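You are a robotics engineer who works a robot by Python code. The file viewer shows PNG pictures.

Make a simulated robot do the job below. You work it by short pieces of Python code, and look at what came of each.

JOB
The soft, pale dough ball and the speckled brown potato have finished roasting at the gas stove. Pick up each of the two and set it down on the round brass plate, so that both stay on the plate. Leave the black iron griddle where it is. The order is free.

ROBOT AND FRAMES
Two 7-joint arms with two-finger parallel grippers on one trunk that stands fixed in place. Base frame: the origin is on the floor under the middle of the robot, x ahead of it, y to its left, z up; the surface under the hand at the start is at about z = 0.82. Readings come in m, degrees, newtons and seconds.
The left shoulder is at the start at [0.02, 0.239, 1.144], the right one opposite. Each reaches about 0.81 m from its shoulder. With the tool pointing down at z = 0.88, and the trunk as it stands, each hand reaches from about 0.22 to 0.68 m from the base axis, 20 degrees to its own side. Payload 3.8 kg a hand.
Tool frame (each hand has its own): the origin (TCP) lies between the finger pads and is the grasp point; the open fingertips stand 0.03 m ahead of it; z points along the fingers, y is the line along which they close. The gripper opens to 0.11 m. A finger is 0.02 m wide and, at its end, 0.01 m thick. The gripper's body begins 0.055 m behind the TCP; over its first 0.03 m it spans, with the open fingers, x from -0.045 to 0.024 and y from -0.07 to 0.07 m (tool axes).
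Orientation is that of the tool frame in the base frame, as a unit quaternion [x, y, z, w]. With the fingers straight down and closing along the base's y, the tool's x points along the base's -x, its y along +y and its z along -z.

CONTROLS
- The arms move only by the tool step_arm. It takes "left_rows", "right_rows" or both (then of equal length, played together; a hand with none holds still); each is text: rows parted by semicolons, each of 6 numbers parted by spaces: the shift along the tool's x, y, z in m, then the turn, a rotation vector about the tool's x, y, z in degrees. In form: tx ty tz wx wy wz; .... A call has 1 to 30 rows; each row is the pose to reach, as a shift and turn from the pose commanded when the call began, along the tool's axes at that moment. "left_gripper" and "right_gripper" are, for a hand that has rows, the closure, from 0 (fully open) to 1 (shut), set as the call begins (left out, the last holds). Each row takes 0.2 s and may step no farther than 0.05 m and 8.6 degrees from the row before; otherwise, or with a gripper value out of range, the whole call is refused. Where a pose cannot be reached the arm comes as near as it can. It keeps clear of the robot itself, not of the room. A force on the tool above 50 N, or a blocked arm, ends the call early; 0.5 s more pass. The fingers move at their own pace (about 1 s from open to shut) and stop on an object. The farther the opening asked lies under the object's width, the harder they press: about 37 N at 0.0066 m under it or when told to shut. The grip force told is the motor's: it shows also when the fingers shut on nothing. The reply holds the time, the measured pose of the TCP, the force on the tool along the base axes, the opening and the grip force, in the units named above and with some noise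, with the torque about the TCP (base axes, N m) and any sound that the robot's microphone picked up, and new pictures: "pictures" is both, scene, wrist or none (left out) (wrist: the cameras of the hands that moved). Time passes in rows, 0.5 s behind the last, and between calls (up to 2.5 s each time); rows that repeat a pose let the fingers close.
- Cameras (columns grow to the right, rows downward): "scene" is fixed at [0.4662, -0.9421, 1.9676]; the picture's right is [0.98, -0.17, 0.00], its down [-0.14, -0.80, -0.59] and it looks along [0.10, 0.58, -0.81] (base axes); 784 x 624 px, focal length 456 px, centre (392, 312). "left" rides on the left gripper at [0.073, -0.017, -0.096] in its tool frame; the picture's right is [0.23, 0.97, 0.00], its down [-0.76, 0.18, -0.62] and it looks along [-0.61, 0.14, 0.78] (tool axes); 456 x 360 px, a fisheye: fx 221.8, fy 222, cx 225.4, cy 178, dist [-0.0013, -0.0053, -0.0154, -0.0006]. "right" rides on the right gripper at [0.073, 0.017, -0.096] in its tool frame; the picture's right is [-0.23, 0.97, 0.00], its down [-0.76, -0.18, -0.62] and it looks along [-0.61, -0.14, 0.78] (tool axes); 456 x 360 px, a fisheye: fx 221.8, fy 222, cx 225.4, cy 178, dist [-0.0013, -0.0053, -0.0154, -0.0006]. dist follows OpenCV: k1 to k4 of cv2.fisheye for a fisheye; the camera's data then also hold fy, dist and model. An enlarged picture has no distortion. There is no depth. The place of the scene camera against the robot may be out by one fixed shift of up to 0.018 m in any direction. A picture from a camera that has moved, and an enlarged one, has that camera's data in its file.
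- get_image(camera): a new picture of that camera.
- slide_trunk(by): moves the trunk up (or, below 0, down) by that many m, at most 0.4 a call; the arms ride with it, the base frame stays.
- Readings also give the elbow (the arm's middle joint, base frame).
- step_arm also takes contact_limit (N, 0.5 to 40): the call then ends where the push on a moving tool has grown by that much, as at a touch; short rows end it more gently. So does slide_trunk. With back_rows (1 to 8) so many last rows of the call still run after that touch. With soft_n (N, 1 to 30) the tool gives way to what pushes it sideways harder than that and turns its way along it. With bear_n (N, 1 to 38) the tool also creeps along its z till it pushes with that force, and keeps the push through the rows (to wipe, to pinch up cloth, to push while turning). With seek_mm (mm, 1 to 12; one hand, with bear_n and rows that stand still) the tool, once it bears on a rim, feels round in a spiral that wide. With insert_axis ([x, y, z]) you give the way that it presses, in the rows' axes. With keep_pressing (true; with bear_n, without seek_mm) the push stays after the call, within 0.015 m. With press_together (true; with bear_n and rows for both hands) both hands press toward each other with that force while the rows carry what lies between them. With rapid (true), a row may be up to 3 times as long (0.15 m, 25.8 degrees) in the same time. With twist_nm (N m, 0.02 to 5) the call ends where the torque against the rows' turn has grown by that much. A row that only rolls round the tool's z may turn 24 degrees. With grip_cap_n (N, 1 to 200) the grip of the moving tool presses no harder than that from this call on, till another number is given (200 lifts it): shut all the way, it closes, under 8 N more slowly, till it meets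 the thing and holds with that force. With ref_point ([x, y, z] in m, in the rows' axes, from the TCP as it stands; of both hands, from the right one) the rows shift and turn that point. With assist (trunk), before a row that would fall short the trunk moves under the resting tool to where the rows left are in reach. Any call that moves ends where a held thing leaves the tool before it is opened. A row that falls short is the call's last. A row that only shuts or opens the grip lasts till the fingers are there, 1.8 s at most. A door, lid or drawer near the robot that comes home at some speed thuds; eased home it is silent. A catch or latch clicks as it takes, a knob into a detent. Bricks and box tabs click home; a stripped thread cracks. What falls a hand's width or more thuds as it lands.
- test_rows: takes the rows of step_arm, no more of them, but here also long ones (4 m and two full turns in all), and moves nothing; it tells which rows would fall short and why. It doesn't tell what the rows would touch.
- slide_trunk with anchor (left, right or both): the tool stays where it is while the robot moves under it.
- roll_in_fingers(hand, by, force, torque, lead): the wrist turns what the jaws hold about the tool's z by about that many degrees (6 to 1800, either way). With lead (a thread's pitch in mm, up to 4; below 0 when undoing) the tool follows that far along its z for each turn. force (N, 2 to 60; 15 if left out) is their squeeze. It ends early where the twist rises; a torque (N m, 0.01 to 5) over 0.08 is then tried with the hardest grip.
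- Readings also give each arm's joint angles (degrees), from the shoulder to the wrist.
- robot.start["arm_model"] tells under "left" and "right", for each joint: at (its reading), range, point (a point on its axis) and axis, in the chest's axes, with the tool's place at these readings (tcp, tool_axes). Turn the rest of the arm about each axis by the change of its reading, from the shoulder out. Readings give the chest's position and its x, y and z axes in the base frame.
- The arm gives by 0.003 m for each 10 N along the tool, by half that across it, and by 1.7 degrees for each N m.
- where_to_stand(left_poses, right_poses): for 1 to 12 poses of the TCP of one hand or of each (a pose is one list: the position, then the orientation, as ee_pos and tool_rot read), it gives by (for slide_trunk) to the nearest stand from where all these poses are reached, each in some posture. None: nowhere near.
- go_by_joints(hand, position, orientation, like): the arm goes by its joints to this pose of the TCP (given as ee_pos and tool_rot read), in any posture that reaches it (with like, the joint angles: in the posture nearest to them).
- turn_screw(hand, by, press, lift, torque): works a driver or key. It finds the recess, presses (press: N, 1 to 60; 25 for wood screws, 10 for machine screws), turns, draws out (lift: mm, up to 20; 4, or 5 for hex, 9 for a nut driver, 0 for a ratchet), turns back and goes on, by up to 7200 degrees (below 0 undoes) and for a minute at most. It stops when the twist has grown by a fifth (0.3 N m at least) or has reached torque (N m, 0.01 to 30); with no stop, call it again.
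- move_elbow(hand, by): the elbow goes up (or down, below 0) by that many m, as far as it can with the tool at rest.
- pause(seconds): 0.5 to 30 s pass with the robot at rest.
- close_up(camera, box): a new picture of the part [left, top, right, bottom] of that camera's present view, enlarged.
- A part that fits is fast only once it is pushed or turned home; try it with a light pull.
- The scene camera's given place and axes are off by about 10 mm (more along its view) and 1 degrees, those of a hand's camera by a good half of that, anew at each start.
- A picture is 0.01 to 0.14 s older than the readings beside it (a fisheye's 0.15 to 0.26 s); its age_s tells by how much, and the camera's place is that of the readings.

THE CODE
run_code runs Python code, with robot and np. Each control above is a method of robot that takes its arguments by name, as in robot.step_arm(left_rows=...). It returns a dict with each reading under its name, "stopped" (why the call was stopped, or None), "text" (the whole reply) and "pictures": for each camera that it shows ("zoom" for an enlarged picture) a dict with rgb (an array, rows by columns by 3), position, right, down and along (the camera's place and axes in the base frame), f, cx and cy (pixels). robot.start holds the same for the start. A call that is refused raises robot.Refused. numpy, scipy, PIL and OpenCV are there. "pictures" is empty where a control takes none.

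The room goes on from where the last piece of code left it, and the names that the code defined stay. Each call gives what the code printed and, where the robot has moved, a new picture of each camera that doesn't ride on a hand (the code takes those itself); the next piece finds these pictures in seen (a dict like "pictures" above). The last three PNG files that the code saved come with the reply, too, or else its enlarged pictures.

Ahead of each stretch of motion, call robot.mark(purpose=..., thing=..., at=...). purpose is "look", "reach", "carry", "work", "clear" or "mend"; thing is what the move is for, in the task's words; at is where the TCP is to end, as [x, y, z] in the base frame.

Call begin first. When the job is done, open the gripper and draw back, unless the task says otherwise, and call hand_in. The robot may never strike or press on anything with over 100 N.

Request:
begin()

```text
The code runs in /workdir/runs/start0.
time_s: 0.0
left_ee_pos: [0.5113, 0.2556, 1.1778]
left_tool_rot: [0.0, 1.0, 0.001, 0.0]
left_contact_force: [0.3, 0.1, 0.2]
left_wrist_torque: [0.01, -0.02, 0.02]
left_finger_gap: 0.1098
left_grip_force: 0.0
left_joint angles: [108.4, 35.2, -78.9, 70.8, 97.9, -115.2, 38.9]
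left_elbow: [0.2848, 0.4022, 1.2385]
right_ee_pos: [0.5155, -0.1884, 1.159]
right_tool_rot: [-0.001, 1.0, 0.001, 0.0]
right_contact_force: [0.0, 1.5, -0.1]
right_wrist_torque: [0.0, 0.02, -0.03]
right_finger_gap: 0.1099
right_grip_force: 0.0
right_joint angles: [103.3, 27.4, -73.4, 71.1, 94.4, -115.2, 46.3]
right_elbow: [0.3078, -0.3634, 1.2194]
trunk travel left (down, up): [-0.24, 0.33]
chest position: [0.0002, 0.0003, 1.1441]
chest axes: [[1.0, 0.0004, 0.0], [-0.0004, 1.0, 0.0], [0.0, 0.0, 1.0]]
at 0 s; pictures: scene
```

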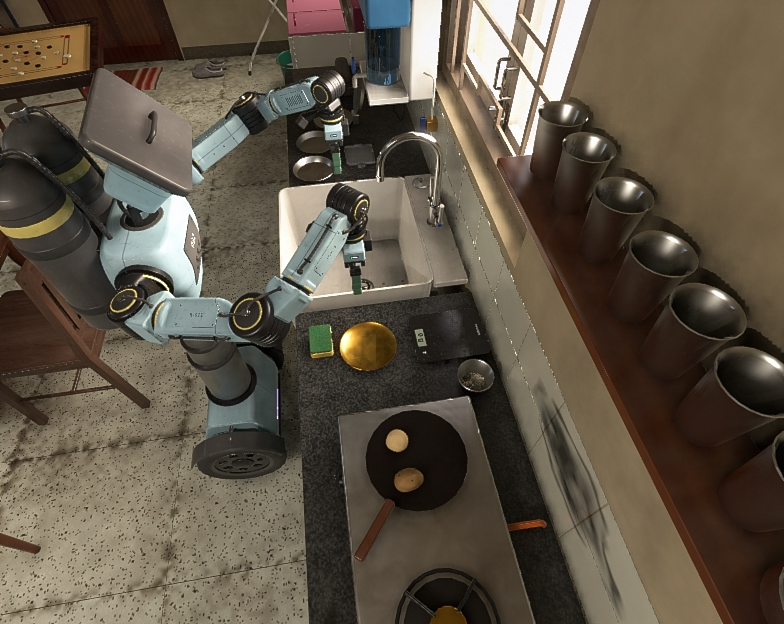

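```python
from PIL import Image
def save(p,name): Image.fromarray(p['rgb']).save(name)
print(robot.start.keys())
sc=robot.start['pictures']['scene']
print({k:v for k,v in sc.items() if k!='rgb'})
z1=robot.close_up(camera='scene',box=[340,390,500,570]); 
z2=robot.close_up(camera='scene',box=[290,280,450,400])
r=robot.get_image(camera='right')
save(z1['pictures']['zoom'],'z1.png');save(z2['pictures']['zoom'],'z2.png');save(r['pictures']['right'],'r.png')
for p in (z1['pictures']['zoom'],z2['pictures']['zoom'],r['pictures']['right']):
    print({k:(v if k!='rgb' else v.shape) for k,v in p.items()})
print(robot.start['arm_model'])
```

```text
dict_keys(['stopped', 'text', 'time_s', 'left_ee_pos', 'left_tool_rot', 'left_contact_force', 'left_wrist_torque', 'left_finger_gap', 'left_grip_force', 'left_joint angles', 'left_elbow', 'right_ee_pos', 'right_tool_rot', 'right_contact_force', 'right_wrist_torque', 'right_finger_gap', 'right_grip_force', 'right_joint angles', 'right_elbow', 'trunk travel left (down, up)', 'chest position', 'chest axes', 'pictures', 'arm_model'])
{'position': array([ 0.4662, -0.9421,  1.9676]), 'right': array([ 0.9848, -0.1737,  0.    ]), 'down': array([-0.1405, -0.797 , -0.5874]), 'along': array([ 0.102 ,  0.5785, -0.8093]), 'f': 455.5, 'cx': 392.0, 'cy': 312.0, 'age_s': 0.05}
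{'position': array([ 0.4662, -0.9421,  1.9676]), 'right': array([ 0.9848, -0.1737,  0.    ]), 'down': array([-0.1405, -0.797 , -0.5874]), 'along': array([ 0.102 ,  0.5785, -0.8093]), 'f': 1579.1, 'cx': 294.9, 'cy': -270.4, 'age_s': 0.05, 'rgb': (624, 784, 3)}
{'position': array([ 0.4662, -0.9421,  1.9676]), 'right': array([ 0.9848, -0.1737,  0.    ]), 'down': array([-0.1405, -0.797 , -0.5874]), 'along': array([ 0.102 ,  0.5785, -0.8093]), 'f': 2232.0, 'cx': 499.8, 'cy': 174.8, 'age_s': 0.05, 'rgb': (624, 784, 3)}
{'position': array([ 0.4439, -0.1718,  1.2539]), 'right': array([ 0.2253,  0.9743, -0.001 ]), 'down': array([ 0.7625, -0.1757,  0.6227]), 'along': array([ 0.6065, -0.1411, -0.7824]), 'f': 221.8, 'cx': 225.4, 'cy': 178.0, 'fy': 222.0, 'dist': array([-0.0013, -0.0053, -0.0154, -0.0006]), 'model': 'fisheye', 'age_s': 0.176, 'rgb': (360, 456, 3)}
{'left': {'at': [108.39, 35.18, -78.92, 70.81, 97.94, -115.17, 38.92], 'range': [[-66.0, 170.0], [-23.0, 147.0], [-147.0, 147.0], [2.0, 144.0], [-164.0, 164.0], [-115.0, 115.0], [-172.0, 172.0]], 'point': [[0.02, 0.1698, 0.0], [0.02, 0.2388, 0.0], [0.095, 0.2945, 0.0249], [0.2842, 0.4008, 0.0938], [0.3683, 0.3706, 0.138], [0.5108, 0.2556, 0.2241], [0.5108, 0.2556, 0.1691]], 'axis': [[0.0, -1.0, 0.0], [-0.3154, 0.0, 0.949], [-0.7757, -0.5761, -0.2578], [0.4146, -0.157, -0.8964], [-0.7044, 0.5683, -0.4253], [-0.6279, -0.7783, 0.0001], [0.0, 0.0002, 1.0]], 'slides': [False, False, False, False, False, False, False], 'tcp': [0.5108, 0.2556, 0.0341], 'tool_axes': [[-1.0, -0.0004, 0.0], [-0.0004, 1.0, -0.0002], [0.0, -0.0002, -1.0]]}, 'right': {'at': [103.28, 27.42, -73.4, 71.06, 94.39, -115.16, 46.29], 'range': [[-66.0, 170.0], [-23.0, 147.0], [-147.0, 147.0], [2.0, 144.0], [-164.0, 164.0], [-115.0, 115.0], [-172.0, 172.0]], 'point':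 [[0.02, -0.1698, 0.0], [0.02, -0.2388, 0.0], [0.1036, -0.2833, 0.0197], [0.3093, -0.3621, 0.077], [0.3894, -0.3208, 0.1195], [0.5158, -0.1882, 0.2055], [0.5159, -0.1882, 0.1505]], 'axis': [[0.0, -1.0, 0.0], [0.2298, 0.0, -0.9732], [0.8639, -0.4605, 0.204], [-0.3482, -0.2536, 0.9025], [0.6246, 0.6551, 0.4251], [0.7236, -0.6902, 0.0005], [0.0003, -0.0005, -1.0]], 'slides': [False, False, False, False, False, False, False], 'tcp': [0.5159, -0.1883, 0.0155], 'tool_axes': [[-1.0, -0.001, -0.0003], [-0.001, 1.0, -0.0005], [0.0003, -0.0005, -1.0]]}}
at 0 s; pictures: z1.png, z2.png, r.png
```

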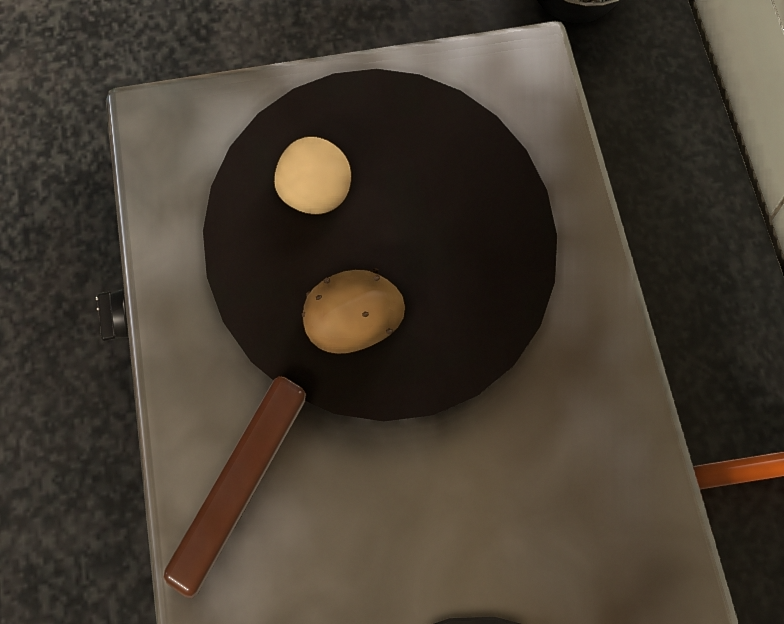

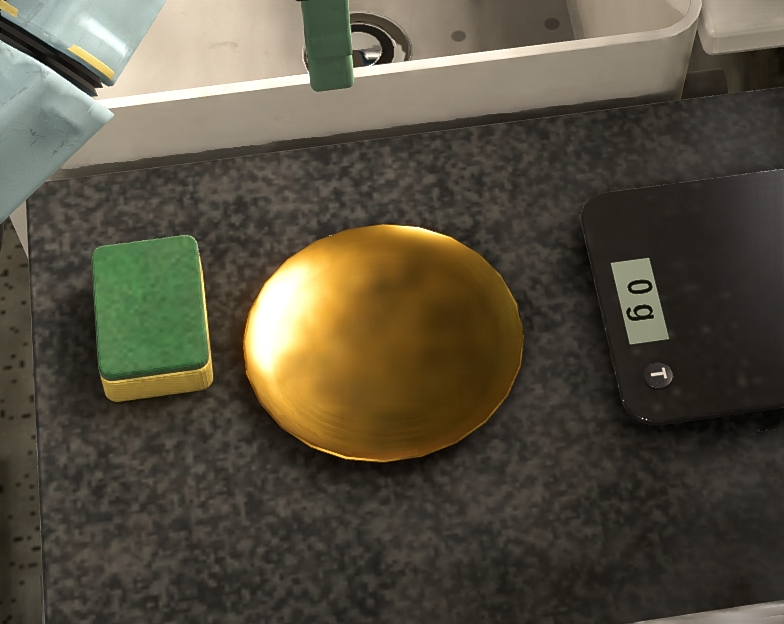

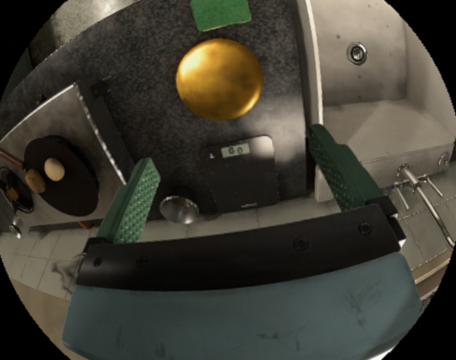

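```python
z3=robot.close_up(camera='right',box=[10,120,110,220])['pictures']['zoom']
z4=robot.close_up(camera='right',box=[160,0,290,130])['pictures']['zoom']
z1=z1['pictures']['zoom'];z2=z2['pictures']['zoom']
save(z3,'z3.png');save(z4,'z4.png')
for p in (z3,z4):
    print({k:(v if k!='rgb' else v.shape) for k,v in p.items()})
l=robot.get_image(camera='left')['pictures']['left'];save(l,'l.png')
```

```text
{'position': array([ 0.4439, -0.1718,  1.2539]), 'right': array([ 0.2253,  0.9743, -0.001 ]), 'down': array([ 0.7625, -0.1757,  0.6227]), 'along': array([ 0.6065, -0.1411, -0.7824]), 'f': 435.6, 'cx': 705.9, 'cy': 255.9, 'age_s': 0.176, 'rgb': (456, 456, 3)}
{'position': array([ 0.4439, -0.1718,  1.2539]), 'right': array([ 0.2253,  0.9743, -0.001 ]), 'down': array([ 0.7625, -0.1757,  0.6227]), 'along': array([ 0.6065, -0.1411, -0.7824]), 'f': 519.5, 'cx': 229.2, 'cy': 570.1, 'age_s': 0.176, 'rgb': (456, 456, 3)}
at 0 s; pictures: z3.png, z4.png, l.png
```

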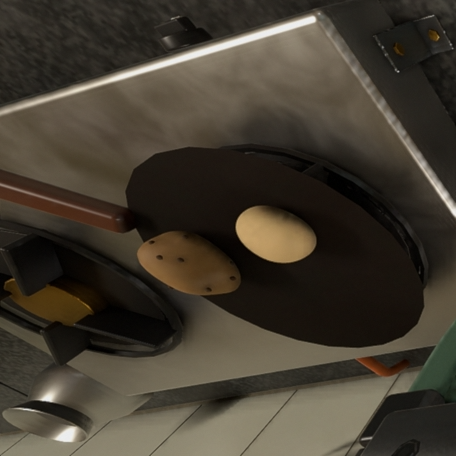

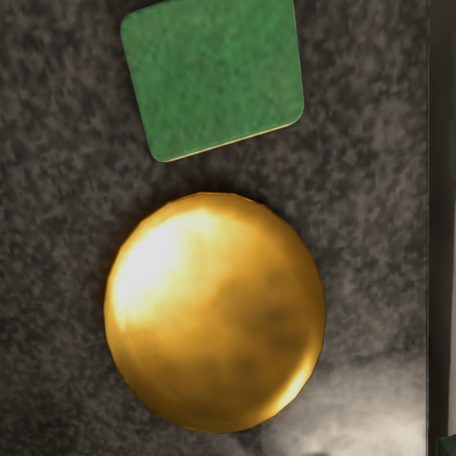

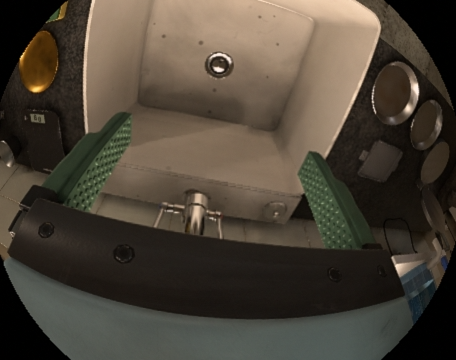

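```python
import cv2
from scipy.spatial.transform import Rotation as Rot
def ray(p,u,v):
    if p.get('model')=='fisheye':
        K=np.array([[p['f'],0,p['cx']],[0,p['fy'],p['cy']],[0,0,1]])
        x,y=cv2.fisheye.undistortPoints(np.array([[[u,v]]],float),K,np.array(p['dist']))[0,0]
    else:
        x=(u-p['cx'])/p['f'];y=(v-p['cy'])/p['f']
    d=x*np.array(p['right'])+y*np.array(p['down'])+np.array(p['along'])
    return np.array(p['position']),d/np.linalg.norm(d)
def tri(*rs):
    A=np.zeros((3,3));b=np.zeros(3)
    for o,d in rs:
        M=np.eye(3)-np.outer(d,d);A+=M;b+=M@o
    X=np.linalg.solve(A,b)
    return X,[float(np.linalg.norm(np.cross(X-o,d))) for o,d in rs]
def onz(p,u,v,z):
    o,d=ray(p,u,v);return o+d*(z-o[2])/d[2]
np.set_printoptions(precision=4,suppress=True)
print('dough',tri(ray(z1,313,175),ray(z3,276,234)))
print('potato',tri(ray(z1,353,311),ray(z3,190,263)))
print('plate',tri(ray(z2,383,342),ray(z4,215,313)))
print('stove corner',tri(ray(z1,110,91),ray(z3,320,14)))
print('handle tip',tri(ray(z1,292,385),ray(z3,130,218)))
print('sponge corner',tri(ray(z2,197,237),ray(z4,303,122)),tri(ray(z2,209,364),ray(z4,158,162)))
for z in (0.82,0.84):
    print([onz(z2,u,v,z) for u,v in [(244,345),(523,340),(385,224),(380,461)]])
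    print([onz(z4,u,v,z) for u,v in [(105,312),(326,312),(215,192),(215,433)]])
for z in (0.93,0.95):
    print([onz(z1,u,v,z) for u,v in [(204,240),(557,240),(375,69),(385,420)]])
```

```text
dough (array([ 0.5564, -0.5735,  0.9555]), [0.014027144636125404, 0.014027144636125472])
potato (array([ 0.5642, -0.6655,  0.9603]), [0.013273038129032149, 0.013273038129032183])
plate (array([ 0.5304, -0.2083,  0.7864]), [0.009170942511693614, 0.009170942511693607])
stove corner (array([ 0.4264, -0.466 ,  0.8889]), [0.012156683544223487, 0.012156683544223458])
handle tip (array([ 0.5204, -0.6987,  0.9427]), [0.013598479289120514, 0.013598479289120669])
sponge corner (array([ 0.4266, -0.121 ,  0.799 ]), [0.010684699974933173, 0.010684699974933123]) (array([ 0.4251, -0.2203,  0.8059]), [0.010573570922362236, 0.010573570922362368])
[array([ 0.4372, -0.2197,  0.82  ]), array([ 0.6032, -0.2454,  0.82  ]), array([ 0.5335, -0.1467,  0.82  ]), array([ 0.5066, -0.3121,  0.82  ])]
[array([ 0.513 , -0.2858,  0.82  ]), array([ 0.551, -0.121,  0.82 ]), array([ 0.4598, -0.1858,  0.82  ]), array([ 0.6268, -0.2274,  0.82  ])]
[array([ 0.4377, -0.2323,  0.84  ]), array([ 0.6009, -0.2576,  0.84  ]), array([ 0.5324, -0.1606,  0.84  ]), array([ 0.5059, -0.3231,  0.84  ])]
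[array([ 0.5098, -0.2805,  0.84  ]), array([ 0.5461, -0.1234,  0.84  ]), array([ 0.4591, -0.1852,  0.84  ]), array([ 0.6184, -0.2249,  0.84  ])]
[array([ 0.4661, -0.5985,  0.93  ]), array([ 0.6947, -0.6388,  0.93  ]), array([ 0.6012, -0.5003,  0.93  ]), array([ 0.5604, -0.7279,  0.93  ])]
[array([ 0.4661, -0.6051,  0.95  ]), array([ 0.6903, -0.6446,  0.95  ]), array([ 0.5986, -0.5088,  0.95  ]), array([ 0.5586, -0.732 ,  0.95  ])]
at 0 s; pictures: none, as the robot has not moved
```

```python
z5=robot.close_up(camera='scene',box=[315,215,405,305])['pictures']['zoom']
z6=robot.close_up(camera='scene',box=[295,100,385,190])['pictures']['zoom']
z7=robot.close_up(camera='left',box=[0,20,90,130])['pictures']['zoom']
save(z5,'z5.png');save(z6,'z6.png');save(z7,'z7.png')
def proj(p,X):
    d=np.array(X)-np.array(p['position'])
    c=np.array([d@p['right'],d@p['down'],d@p['along']])
    if p.get('model')=='fisheye':
        K=np.array([[p['f'],0,p['cx']],[0,p['fy'],p['cy']],[0,0,1]])
        return cv2.fisheye.distortPoints(np.array([[c[:2]/c[2]]]),K,np.array(p['dist']))[0,0]
    return np.array([p['f']*c[0]/c[2]+p['cx'],p['f']*c[1]/c[2]+p['cy']])
for h,z in (('right',z5),('left',z6)):
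    P=np.array(robot.start[h+'_ee_pos'])
    for s in (-1,1):
        print(h,s,proj(z,P+[0,s*0.06,-0.03]))
def Rtool(yaw,tilt,flip=False,roll=0):
    R0=Rot.from_quat([0,1,0,0])
    R=Rot.from_euler('z',yaw,degrees=True)*Rot.from_euler('y',-tilt,degrees=True)*R0*Rot.from_euler('x',roll,degrees=True)
    if flip: R=R*Rot.from_euler('z',180,degrees=True)
    return R
for nm,P,cs in (('dough',[0.56,-0.573,0.97],[(-30,10),(-30,15),(-30,20)]),('potato',[0.565,-0.665,0.97],[(0,35),(0,40),(-10,30),(-10,35),(-20,30),(-20,25)])):
    for yaw,t in cs:
        R=Rtool(yaw,t)
        w=np.array(P)-0.19*R.as_matrix()[:,2]
        r=robot.where_to_stand(right_poses=[list(P)+list(R.as_quat())])
        print(nm,yaw,t,round(np.linalg.norm(w-[0.02,-0.239,1.144]),3),r['text'])
```

```text
right -1 [404.4794 476.8568]
right 1 [360.0475 226.9694]
left -1 [387.6564 442.2375]
left 1 [358.6346 276.9235]
dough -30 10 0.602 by: None
dough -30 15 0.586 by: 0.0
dough -30 20 0.57 by: 0.0
potato 0 35 0.61 by: None
potato 0 40 0.601 by: None
potato -10 30 0.61 by: None
potato -10 35 0.598 by: None
potato -20 30 0.602 by: None
potato -20 25 0.616 by: None
at 0 s; pictures: scene, z5.png, z6.png, z7.png
```

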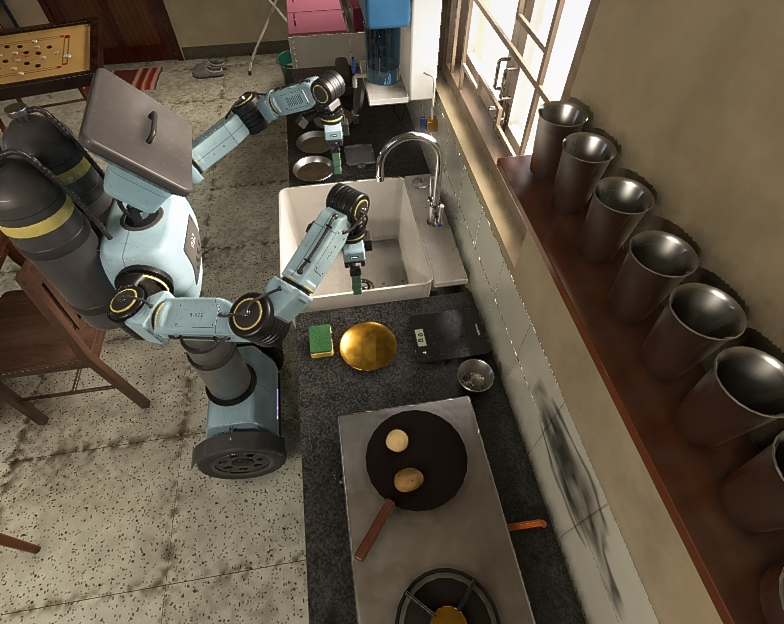

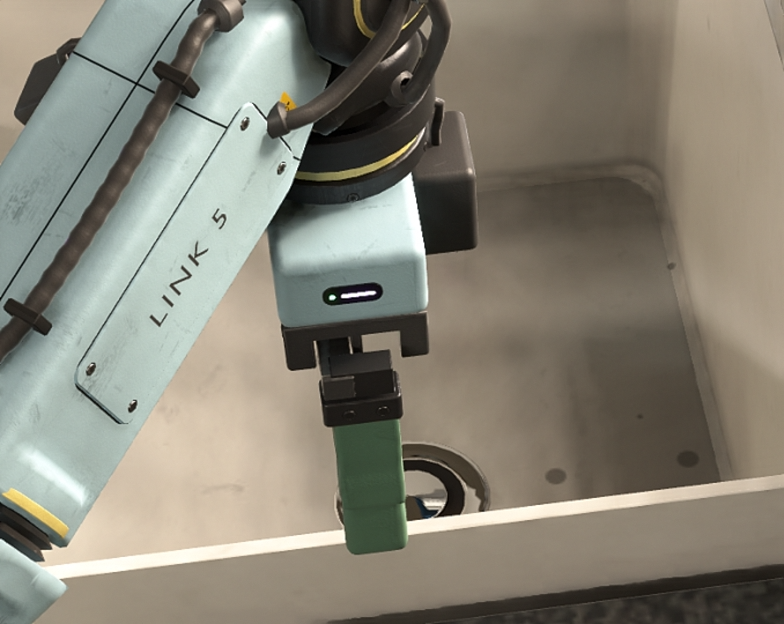

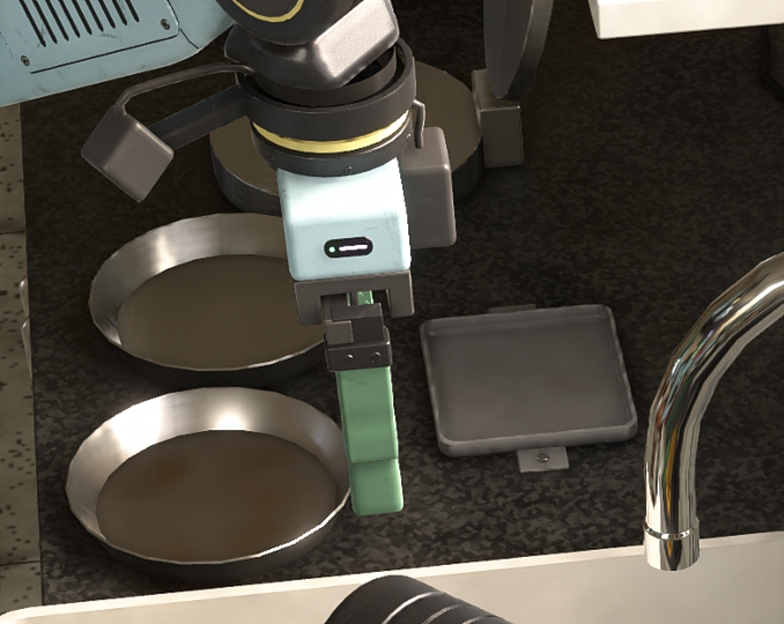

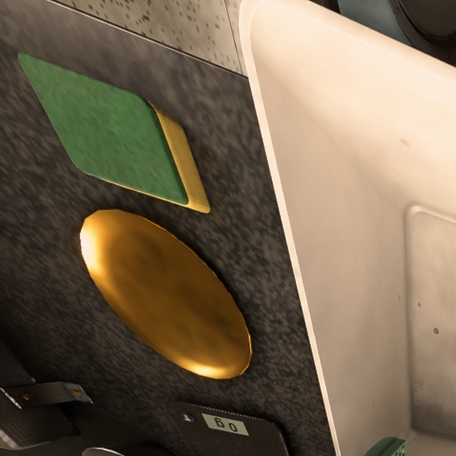

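```python
z8=robot.close_up(camera='right',box=[150,120,290,240])['pictures']['zoom']
z9=robot.close_up(camera='right',box=[320,15,430,125])['pictures']['zoom']
z10=robot.close_up(camera='left',box=[170,20,290,140])['pictures']['zoom']
def up(p,name,s=2): Image.fromarray(p['rgb']).resize((p['rgb'].shape[1]*s,p['rgb'].shape[0]*s),Image.BICUBIC).save(name)
up(z8,'z8.png');up(z9,'z9.png');up(z10,'z10.png')
for nm,P,cs in (('potato',[0.565,-0.665,0.97],[(0,45),(0,50),(-10,40),(-10,45),(-20,35),(-20,40),(-30,30),(-30,35),(-38,30),(-38,33)]),):
    for yaw,t in cs:
        R=Rtool(yaw,t)
        w=np.array(P)-0.19*R.as_matrix()[:,2]
        r=robot.where_to_stand(right_poses=[list(P)+list(R.as_quat())])
        print(nm,yaw,t,round(np.linalg.norm(w-[0.02,-0.239,1.144]),3),r['text'])
```

```text
potato 0 45 0.593 by: None
potato 0 50 0.586 by: 0.0
potato -10 40 0.587 by: 0.0
potato -10 45 0.578 by: 0.0
potato -20 35 0.589 by: 0.0
potato -20 40 0.578 by: 0.0
potato -30 30 0.598 by: None
potato -30 35 0.584 by: 0.0
potato -38 30 0.597 by: None
potato -38 33 0.588 by: 0.0
at 0 s; pictures: scene, z8.png, z9.png, z10.png
```

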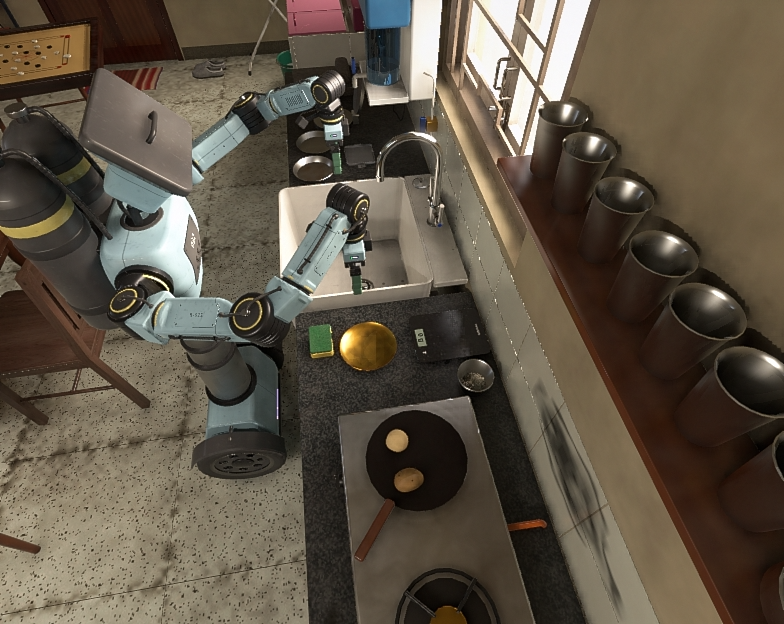

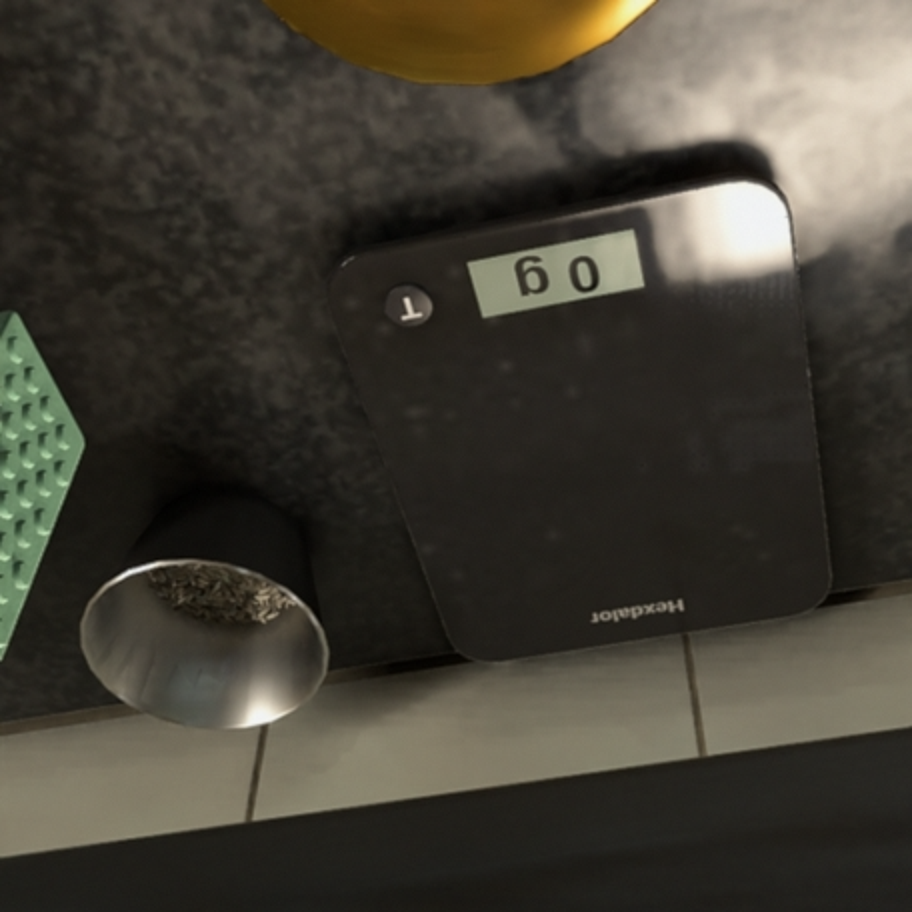

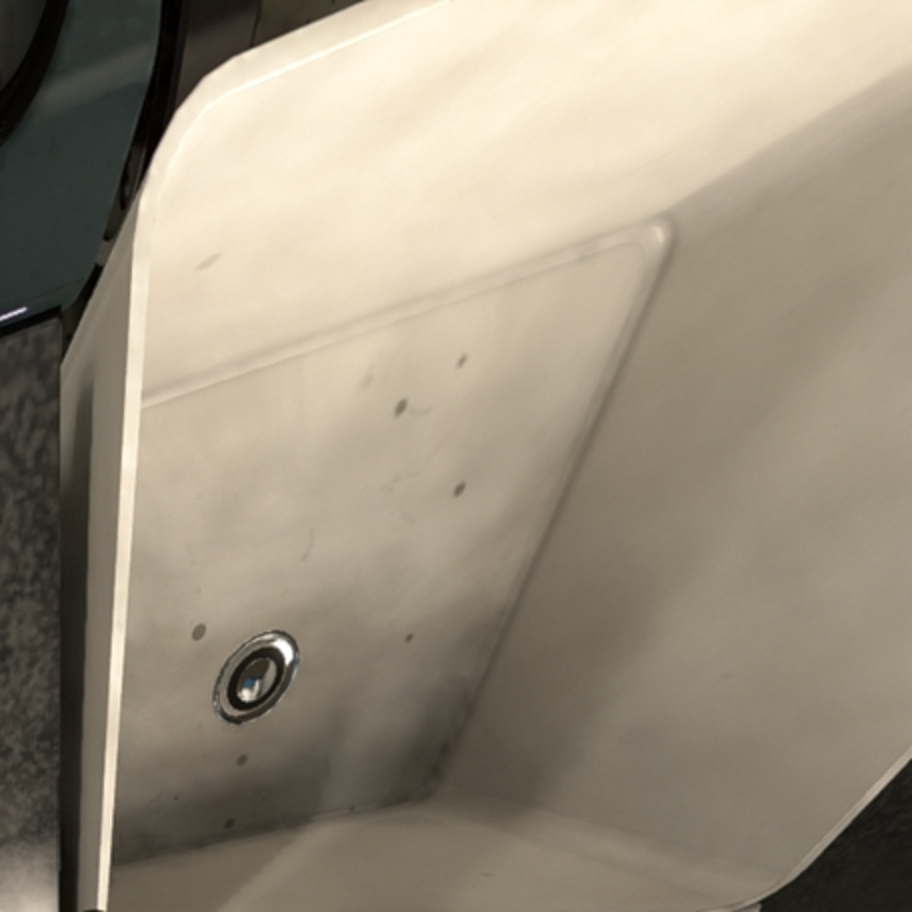

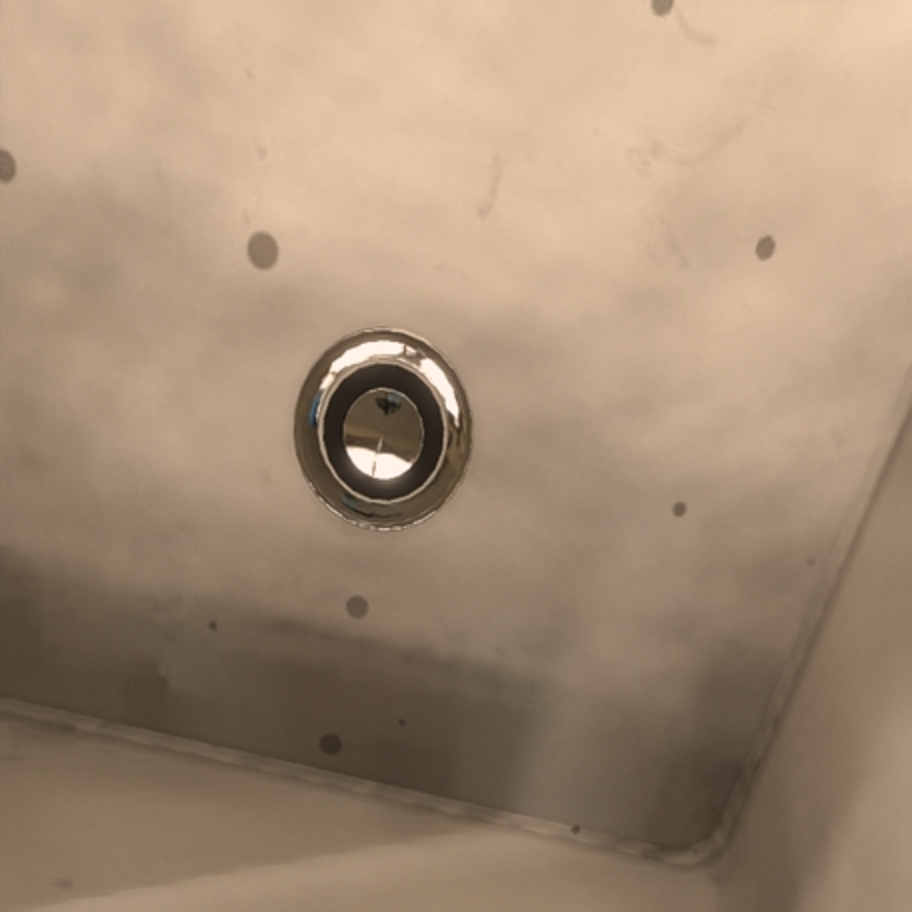

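```python
from scipy.optimize import least_squares
for p in (z1,z2,z5,z6,sc): p['cam']='s'
for p in (z3,z4,z8,z9): p['cam']='r'
for p in (z7,z10,l): p['cam']='l'
r0=robot.get_image(camera='right')['pictures']['right'];r0['cam']='r'
obs={
'dough':[(z1,313,175,1),(z3,277,234,1)],
'potato':[(z1,353,311,1.5),(z3,191,263,1.5)],
'stovec':[(z1,110,91,1),(z3,320,14,1)],
'd1':[(z2,611,262,.4),(z8,634/2,229/2,.4),(z7,241,422,.5)],
'd2':[(z2,650,258,.4),(z8,645/2,287/2,.4),(z7,249,437,.5)],
'd3':[(z2,669,339,.4),(z8,483/2,317/2,.4),(z7,208,428,.5)],
'd4':[(z2,628,344,.4),(z8,467/2,262/2,.4),(z7,202,414,.5)],
'T':[(z2,658,375,.4),(z8,409/2,306/2,.4),(z7,188,417,.5)],
's1':[(z5,555,476,.4),(z9,241/2,760/2,.4),(z10,357/2,606/2,.4)],
's2':[(z5,688,459,.4),(z9,230/2,823/2,.4),(z10,330/2,744/2,.4)],
's3':[(z5,671,266,.4),(z9,352/2,808/2,.4),(z10,576/2,829/2,.4)],
's4':[(z9,199/2,632/2,.4),(z10,262/2,250/2,.4)],
's5':[(z9,409/2,637/2,.4),(z10,765/2,247/2,.4)],
's6':[(z9,459/2,489/2,.4),(z10,662/2,3/2,.4)],
'sp1':[(z2,197,237,1),(z4,303,122,1),(z7,189,205,1)],
'sp2':[(z2,209,364,1),(z4,158,162,1),(z7,78,173,1)],
'sp3':[(z2,101,378,1),(z4,121,18,1),(z7,20,52,1)],
}
PR=np.array([0.5157,-0.1883,1.1593]);PL=np.array([0.511,0.2556,1.178])
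known=[(z5,378,551,PR+[0,-0.064,-0.03],1.0),(z6,378,513,PL+[0,-0.064,-0.03],0.8),
       (z8,85/2,443/2,PR+[0.01,-0.055,-0.03],2.5),(z8,17/2,312/2,PR+[-0.01,-0.055,-0.03],2.5),
       (r0,311,125,PR+[-0.01,0.055,-0.03],3),(r0,308,147,PR+[0.01,0.055,-0.03],3),
       (l,130,113,PL+[-0.01,-0.055,-0.03],3),(l,132,138,PL+[0.01,-0.055,-0.03],3),
       (l,308,151,PL+[-0.01,0.055,-0.03],3),(l,297,172,PL+[0.01,0.055,-0.03],3)]
CAL={c:np.zeros(6) for c in 'srl'}
def cor(p,cal=None):
    c=(cal or CAL)[p['cam']]
    M=np.array([p['right'],p['down'],p['along']]).T
    M2=M@Rot.from_rotvec(c[3:]).as_matrix()
    q=dict(p);q['position']=np.array(p['position'])+M@c[:3];q['right'],q['down'],q['along']=M2.T
    return q
def scl(p): return p['f']/(455.5 if p['cam']=='s' else 221.8)
def res_ang(p,u,v,X,cal):
    o,d=ray(cor(p,cal),u,v);e=(X-o)/np.linalg.norm(X-o)
    return np.cross(d,e)*(455.5 if p['cam']=='s' else 221.8)
def BA():
    global CAL
    names=list(obs)
    X0=[tri(*[ray(cor(p),u,v) for p,u,v,s in obs[n]])[0] for n in names]
    def f(x):
        cal={'s':x[:6],'r':x[6:12],'l':x[12:18]}
        r=[x[:3]/0.014,x[3:6]/0.014,x[6:9]/0.004,x[9:12]/0.008,x[12:15]/0.004,x[15:18]/0.008]
        for i,n in enumerate(names):
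            for p,u,v,s in obs[n]: r.append(res_ang(p,u,v,x[18+3*i:21+3*i],cal)/s)
        for p,u,v,X,s in known: r.append(res_ang(p,u,v,X,cal)/s)
        return np.concatenate(r)
    s=least_squares(f,np.concatenate([CAL['s'],CAL['r'],CAL['l']]+X0),loss='soft_l1')
    CAL={'s':s.x[:6],'r':s.x[6:12],'l':s.x[12:18]}
    sd=np.sqrt(np.diag(np.linalg.inv(s.jac.T@s.jac)))
    print(CAL,s.cost)
    out={}
    for i,n in enumerate(names):
        X=s.x[18+3*i:21+3*i];out[n]=X
        print(n,X,sd[18+3*i:21+3*i],[round(float(np.linalg.norm(res_ang(p,u,v,X,CAL))),2) for p,u,v,_ in obs[n]])
    print([round(float(np.linalg.norm(res_ang(p,u,v,X,CAL))),2) for p,u,v,X,_ in known])
    return out
PT=BA()
```

```text
{'s': array([ 0.0148,  0.0013,  0.0101,  0.0239, -0.0047, -0.0133]), 'r': array([-0.0035, -0.0023, -0.0065, -0.0013,  0.0038,  0.0037]), 'l': array([ 0.0001,  0.0006,  0.0165,  0.0011,  0.0007, -0.0005])} 153.8114379085995
dough [ 0.5598 -0.5564  0.9702] [0.0032 0.0045 0.0041] [0.08, 0.08]
potato [ 0.5684 -0.6468  0.9734] [0.0041 0.0057 0.0055] [0.51, 0.58]
stovec [ 0.4329 -0.4497  0.9112] [0.0029 0.0039 0.0045] [0.07, 0.06]
d1 [ 0.6784 -0.178   0.8441] [0.0027 0.0022 0.0039] [0.16, 0.09, 0.18]
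d2 [ 0.7035 -0.1778  0.8427] [0.0029 0.0022 0.004 ] [0.1, 0.08, 0.34]
d3 [ 0.7023 -0.2376  0.8433] [0.003  0.0025 0.0041] [0.11, 0.15, 0.25]
d4 [ 0.6784 -0.2373  0.8428] [0.0029 0.0024 0.004 ] [0.22, 0.14, 0.27]
T [ 0.6907 -0.262   0.8437] [0.003  0.0026 0.0041] [0.04, 0.19, 0.46]
s1 [0.6477 0.2565 0.5643] [0.0042 0.0034 0.0091] [0.14, 0.24, 0.34]
s2 [0.7253 0.2567 0.5663] [0.0048 0.0036 0.0093] [0.2, 0.46, 0.23]
s3 [0.7414 0.4086 0.5704] [0.0055 0.0055 0.0111] [0.15, 0.62, 0.25]
s4 [0.5043 0.1833 0.5607] [0.0037 0.0029 0.0084] [0.4, 0.39]
s5 [0.4573 0.4066 0.5675] [0.0081 0.005  0.0109] [24.82, 1.7]
s6 [0.4073 0.3194 0.6692] [0.0199 0.0031 0.0077] [10.86, 5.03]
sp1 [ 0.4315 -0.1245  0.8472] [0.0024 0.0026 0.0047] [0.73, 0.74, 0.68]
sp2 [ 0.4312 -0.2162  0.8511] [0.0024 0.0026 0.0048] [0.35, 0.37, 0.44]
sp3 [ 0.3672 -0.2159  0.8479] [0.0026 0.0027 0.0048] [0.35, 0.28, 0.4]
[0.11, 0.46, 1.37, 1.54, 2.95, 2.65, 1.44, 3.99, 3.27, 1.45]
at 0 s; pictures: none, as the robot has not moved
```

```python
obs['s5']=[(z9,409/2,637/2,.4),(z10,679/2,509/2,.4)]
obs['s6']=[(z9,459/2,489/2,.4),(z10,765/2,247/2,.4)]
obs['plate']=[(z2,383,342,2),(z4,215,313,2)]
obs['handle']=[(z1,292,385,2),(z3,130,218,2)]
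known=known[:4]
PT=BA()
za=robot.close_up(camera='scene',box=[365,420,445,500])['pictures']['zoom'];za['cam']='s';save(za,'za.png')
zb=robot.close_up(camera='scene',box=[330,312,408,378])['pictures']['zoom'];zb['cam']='s';save(zb,'zb.png')
def outline(p,seed,thr):
    m=thr(p['rgb'].astype(int)).astype(np.uint8)
    m=cv2.morphologyEx(m,cv2.MORPH_OPEN,np.ones((3,3),np.uint8))
    cs,_=cv2.findContours(m,cv2.RETR_EXTERNAL,cv2.CHAIN_APPROX_NONE)
    c=[c for c in cs if cv2.pointPolygonTest(c,seed,False)>=0][0]
    return cv2.convexHull(c)[:,0,:].astype(float)
gold=lambda a:((a[...,0]-a[...,2])>45)&(a[...,0]>1.6*a[...,2])|(a.min(-1)>235)
po=[(z2,outline(z2,(383,342),gold)),(z4,outline(z4,(215,313),gold)),(z7,outline(z7,(165,295),gold))]
def fitcircle(po,x0):
    def f(x):
        return np.concatenate([[np.linalg.norm(onz(cor(p),u,v,x[2])[:2]-x[:2])-x[3] for u,v in c] for p,c in po])
    s=least_squares(f,x0,loss='soft_l1',f_scale=0.001);return s.x,np.std(s.fun)
print('plate',fitcircle(po,[0.53,-0.2,0.84,0.085]))
gr=[(z1,[(204,240),(557,240),(375,69),(385,420),(250,120),(505,120),(505,370),(240,350)]),(z3,[(126,195),(155,154),(210,148),(405,345),(425,300),(350,346),(270,330),(385,232)])]
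print('griddle',fitcircle(gr,[0.58,-0.6,0.95,0.115]))
```

```text
{'s': array([ 0.0104, -0.0058,  0.0007,  0.0162, -0.0008, -0.0101]), 'r': array([-0.0017, -0.0023, -0.0057,  0.0009, -0.004 ,  0.0045]), 'l': array([-0.0001, -0.0009,  0.012 , -0.0009,  0.0082, -0.0009])} 9.285660084115904
dough [ 0.5583 -0.5596  0.969 ] [0.0033 0.0043 0.0045] [0.0, 0.0]
potato [ 0.5665 -0.6508  0.9725] [0.0043 0.0056 0.0059] [0.45, 0.51]
stovec [ 0.4308 -0.4519  0.9091] [0.0031 0.0038 0.0048] [0.22, 0.17]
d1 [ 0.6795 -0.1798  0.8399] [0.003  0.0022 0.0043] [0.18, 0.11, 0.22]
d2 [ 0.7049 -0.1797  0.8384] [0.0031 0.0023 0.0044] [0.08, 0.1, 0.37]
d3 [ 0.7035 -0.2398  0.839 ] [0.0032 0.0024 0.0044] [0.08, 0.14, 0.24]
d4 [ 0.6793 -0.2394  0.8386] [0.0031 0.0024 0.0044] [0.23, 0.13, 0.32]
T [ 0.6917 -0.2644  0.8395] [0.0032 0.0025 0.0044] [0.07, 0.17, 0.4]
s1 [0.651  0.261  0.5486] [0.0045 0.0056 0.0097] [0.12, 0.18, 0.07]
s2 [0.7303 0.2615 0.5498] [0.0049 0.0058 0.0097] [0.13, 0.19, 0.07]
s3 [0.7484 0.4191 0.5493] [0.0056 0.0084 0.0116] [0.04, 0.17, 0.11]
s4 [0.5039 0.1855 0.5495] [0.0041 0.0045 0.0091] [0.07, 0.07]
s5 [0.5635 0.416  0.5494] [0.0047 0.0079 0.0117] [0.02, 0.01]
s6 [0.4479 0.4149 0.5492] [0.0049 0.0076 0.0116] [0.04, 0.03]
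sp1 [ 0.4307 -0.1251  0.845 ] [0.0029 0.0026 0.005 ] [0.41, 0.85, 0.98]
sp2 [ 0.4302 -0.2171  0.8483] [0.0027 0.0028 0.0054] [0.57, 0.52, 0.52]
sp3 [ 0.3658 -0.2166  0.8454] [0.0029 0.0027 0.0051] [0.12, 0.19, 0.39]
plate [ 0.5292 -0.2046  0.8212] [0.0053 0.0043 0.0123] [1.87, 1.21]
handle [ 0.5233 -0.6832  0.9553] [0.0049 0.0065 0.0074] [0.27, 0.32]
[0.34, 0.1, 0.36, 1.09]
plate (array([ 0.5343, -0.2067,  0.8311,  0.085 ]), np.float64(0.0006941391693284927))
griddle (array([ 0.5961, -0.5984,  0.953 ,  0.1144]), np.float64(0.002983972715354511))
at 0 s; pictures: za.png, zb.png
```

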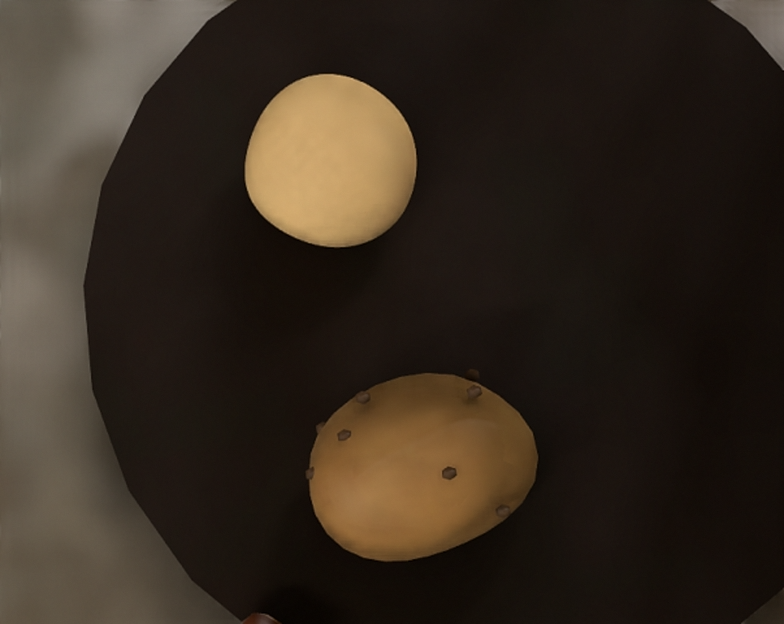

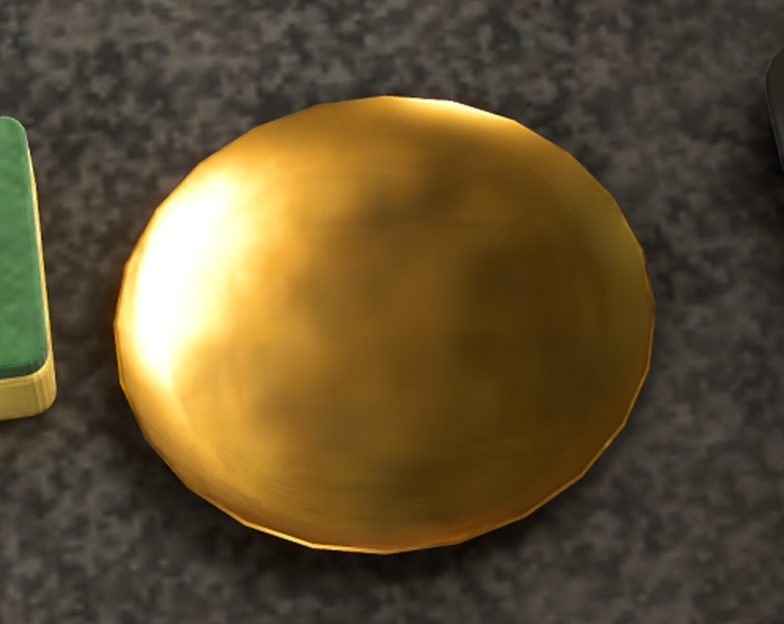

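```python
food=lambda a:(a[...,0]>70)&((a[...,0]-a[...,2])>35)&(a[...,1]>0.55*a[...,0])
def fitell(po,x0,prior=None):
    rs=[[ray(cor(p),u,v) for u,v in c] for p,c in po]
    def f(x):
        Rm=Rot.from_euler('z',x[6],degrees=True).as_matrix();S=np.diag(1/x[3:6])@Rm.T
        out=[]
        for r in rs:
            o=S@(r[0][0]-x[:3]);d=np.array([S@k[1] for k in r]);d/=np.linalg.norm(d,axis=1)[:,None]
            out.append((np.linalg.norm(np.cross(o,d),axis=1)-1)*0.025*np.sqrt(40/len(r)))
        return np.concatenate(out)
    s=least_squares(f,x0,x_scale=[.01]*6+[10]);return s.x,np.std(s.fun)
dO=[(za,outline(za,(331,160),food)),(z3,outline(z3,(277,234),food))]
pO=[(za,outline(za,(420,450),food)),(z3,outline(z3,(195,263),food))]
print(fitell(dO,[0.558,-0.56,0.969,.024,.024,.024,0]))
print(fitell(pO,[0.566,-0.65,0.972,.033,.024,.024,15]))
def Q(r,h='right'): return np.array(r[h+'_ee_pos']),Rot.from_quat(r[h+'_tool_rot'])
CMD=(np.array([0.5157,-0.1883,1.1593]),Rot.from_quat([0,1,0,0]))
def rows(poses,base=None):
    P0,R0=base or CMD
    return '; '.join(' '.join('%.5f'%v for v in list(R0.inv().apply(P-P0))+list((R0.inv()*R).as_rotvec(degrees=True))) for P,R in poses)
def ease(n):
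    t=np.arange(1,n+1)/n
    return 0.3*t+0.7*(0.5-0.5*np.cos(np.pi*t))
def path(ctrl,R1,n,base=None,r0=0,r1=1):
    P0,R0=base or CMD
    C=np.array([P0]+[np.array(c,float) for c in ctrl])
    def bez(t):
        c=C.copy()
        while len(c)>1:c=c[:-1]*(1-t)+c[1:]*t
        return c[0]
    ts=np.linspace(0,1,400);pts=np.array([bez(t) for t in ts]);L=np.r_[0,np.cumsum(np.linalg.norm(np.diff(pts,axis=0),axis=1))]
    w=(R0.inv()*R1).as_rotvec()
    return [(bez(np.interp(s*L[-1],L,ts)),R0*Rot.from_rotvec(w*np.clip((s-r0)/(r1-r0),0,1))) for s in ease(n)]
def go(poses,**k):
    global CMD,last
    last=robot.step_arm(right_rows=rows(poses),**k)
    CMD=poses[-1] if not last['stopped'] else Q(last)
    print(last['text']);return last
Rd=Rtool(-28,17);Gd=np.array([0.558,-0.560,0.969])-0.015*Rd.as_matrix()[:,2]
pre=Gd-0.085*Rd.as_matrix()[:,2]
p1=path([[0.51,-0.50,1.15],pre],Rd,13)
print(pre,Gd);print(robot.test_rows(right_rows=rows(p1+[(Gd,Rd)]))['text'])
```

```text
(array([   0.5583,   -0.5602,    0.9704,    0.0252,    0.0254,    0.0152,
       1377.7975]), np.float64(0.000645293407577012))
(array([ 0.5659, -0.6515,  0.9763,  0.0324,  0.0236,  0.0161,  4.6513]), np.float64(0.0011649769040662182))
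[ 0.5322 -0.5463  1.0646] [ 0.5541 -0.5579  0.9833]
every row is in reach
at 0 s; pictures: scene
```

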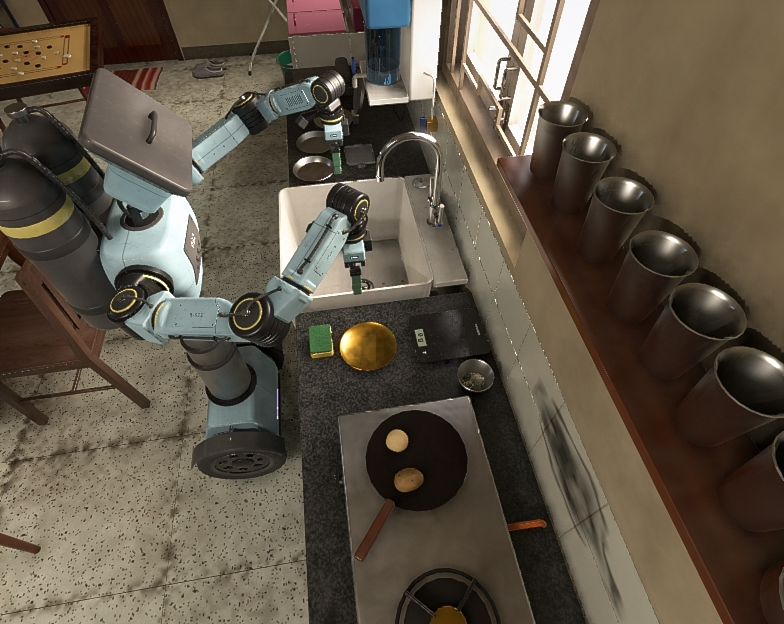

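```python
robot.mark(purpose='reach',thing='dough ball',at=[float(v) for v in Gd])
go(p1,right_gripper=0.27)
r1=robot.get_image(camera='right')['pictures']['right'];r1['cam']='r';up(r1,'r1.png')
print(proj(cor(r1),PT['dough']),proj(cor(r1),PT['potato']))
```

```text
time_s: 3.1
left_ee_pos: [0.5111, 0.2555, 1.1779]
left_tool_rot: [0.0, 1.0, 0.001, 0.0]
left_contact_force: [-0.5, 0.3, -1.0]
left_wrist_torque: [0.0, -0.01, 0.0]
left_finger_gap: 0.1098
left_grip_force: 0.0
left_joint angles: [108.4, 35.2, -78.9, 70.8, 97.9, -115.2, 38.9]
left_elbow: [0.2846, 0.3998, 1.2366]
right_ee_pos: [0.533, -0.5472, 1.0649]
right_tool_rot: [0.237, 0.96, -0.032, 0.144]
right_contact_force: [0.5, 0.1, -0.1]
right_wrist_torque: [-0.01, 0.0, 0.05]
right_finger_gap: 0.08
right_grip_force: 0.0
right_joint angles: [104.9, 62.2, -94.0, 65.8, 84.0, -86.5, 30.7]
right_elbow: [0.191, -0.5092, 1.1855]
right joints allow a turn about the tool's z of: [140.0, -200.0]
trunk travel left (down, up): [-0.24, 0.33]
chest position: [-0.0, 0.0003, 1.1441]
chest axes: [[1.0, 0.0, 0.0002], [0.0, 1.0, 0.0], [-0.0002, 0.0, 1.0]]
[227.7988 112.7016] [172.8171 163.0224]
at 3 s; pictures: scene, r1.png
```

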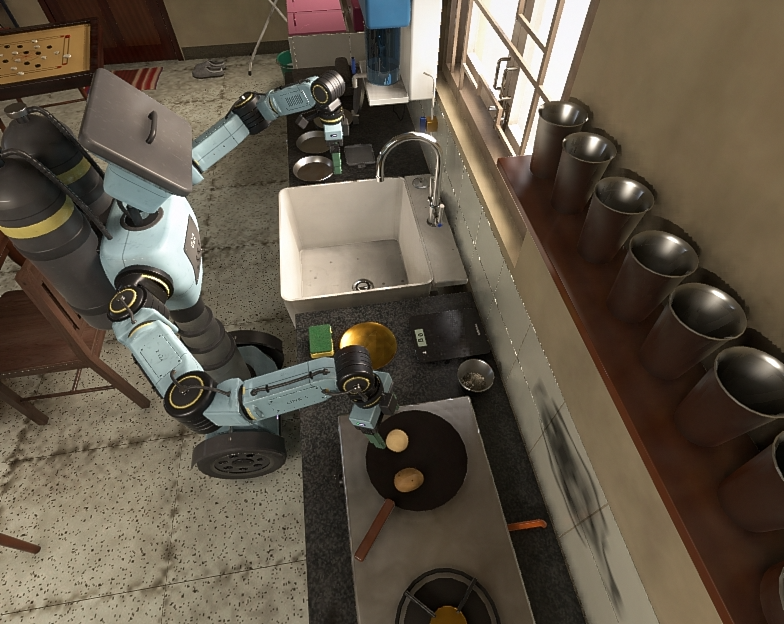

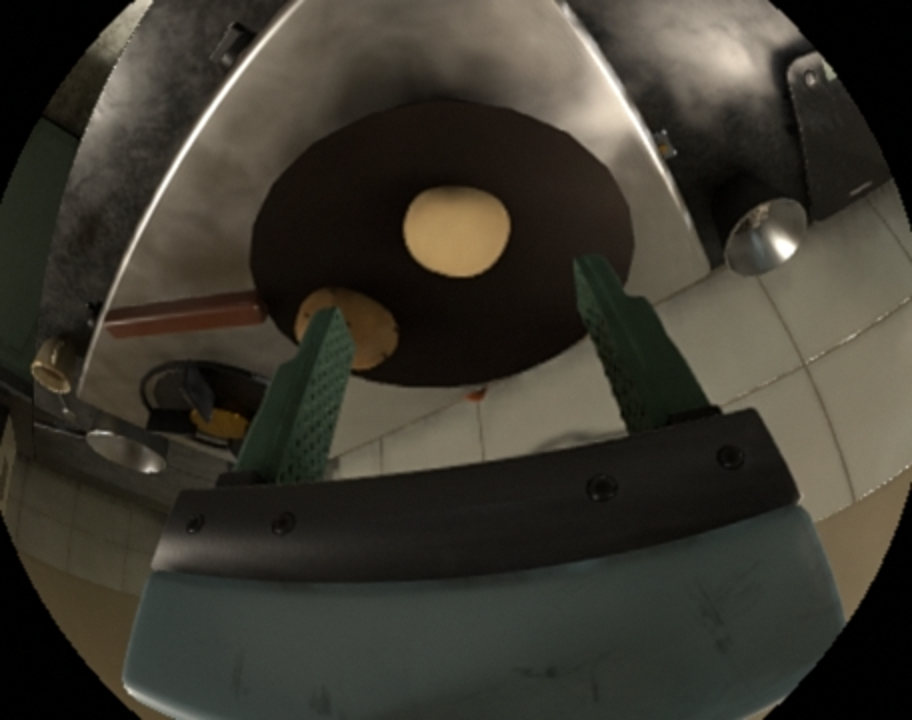

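```python
def zoom(cam,box,name=None,s=None):
    p=robot.close_up(camera=cam,box=box)['pictures']['zoom'];p['cam']=cam[0]
    if name: up(p,name,s or (1 if cam=='scene' else 2))
    return p
zc=zoom('right',[115,20,325,230],'zc.png')
zd=zoom('right',[135,80,265,200],'zd.png')
ze=zoom('scene',[340,390,430,470],'ze.png')
P1,R1=Q(last)
for sx in(-1,1):
  for y in (-0.05,-0.04,0.04):
    X=P1+R1.apply([sx*0.01,y,0.03]);print(sx,y,proj(cor(ze),X),2*proj(cor(zc),X))
```

```text
-1 -0.05 [398.2036 458.813 ] [295.265  708.0802]
-1 -0.04 [410.076  424.1489] [335.796  700.1917]
-1 0.04 [500.2211 160.9485] [688.6823 631.5093]
1 -0.05 [331.1954 444.668 ] [258.3354 637.0521]
1 -0.04 [343.3604 410.3814] [301.7846 627.8262]
1 0.04 [435.7675 149.9344] [682.7763 546.9278]
at 3 s; pictures: zc.png, zd.png, ze.png
```

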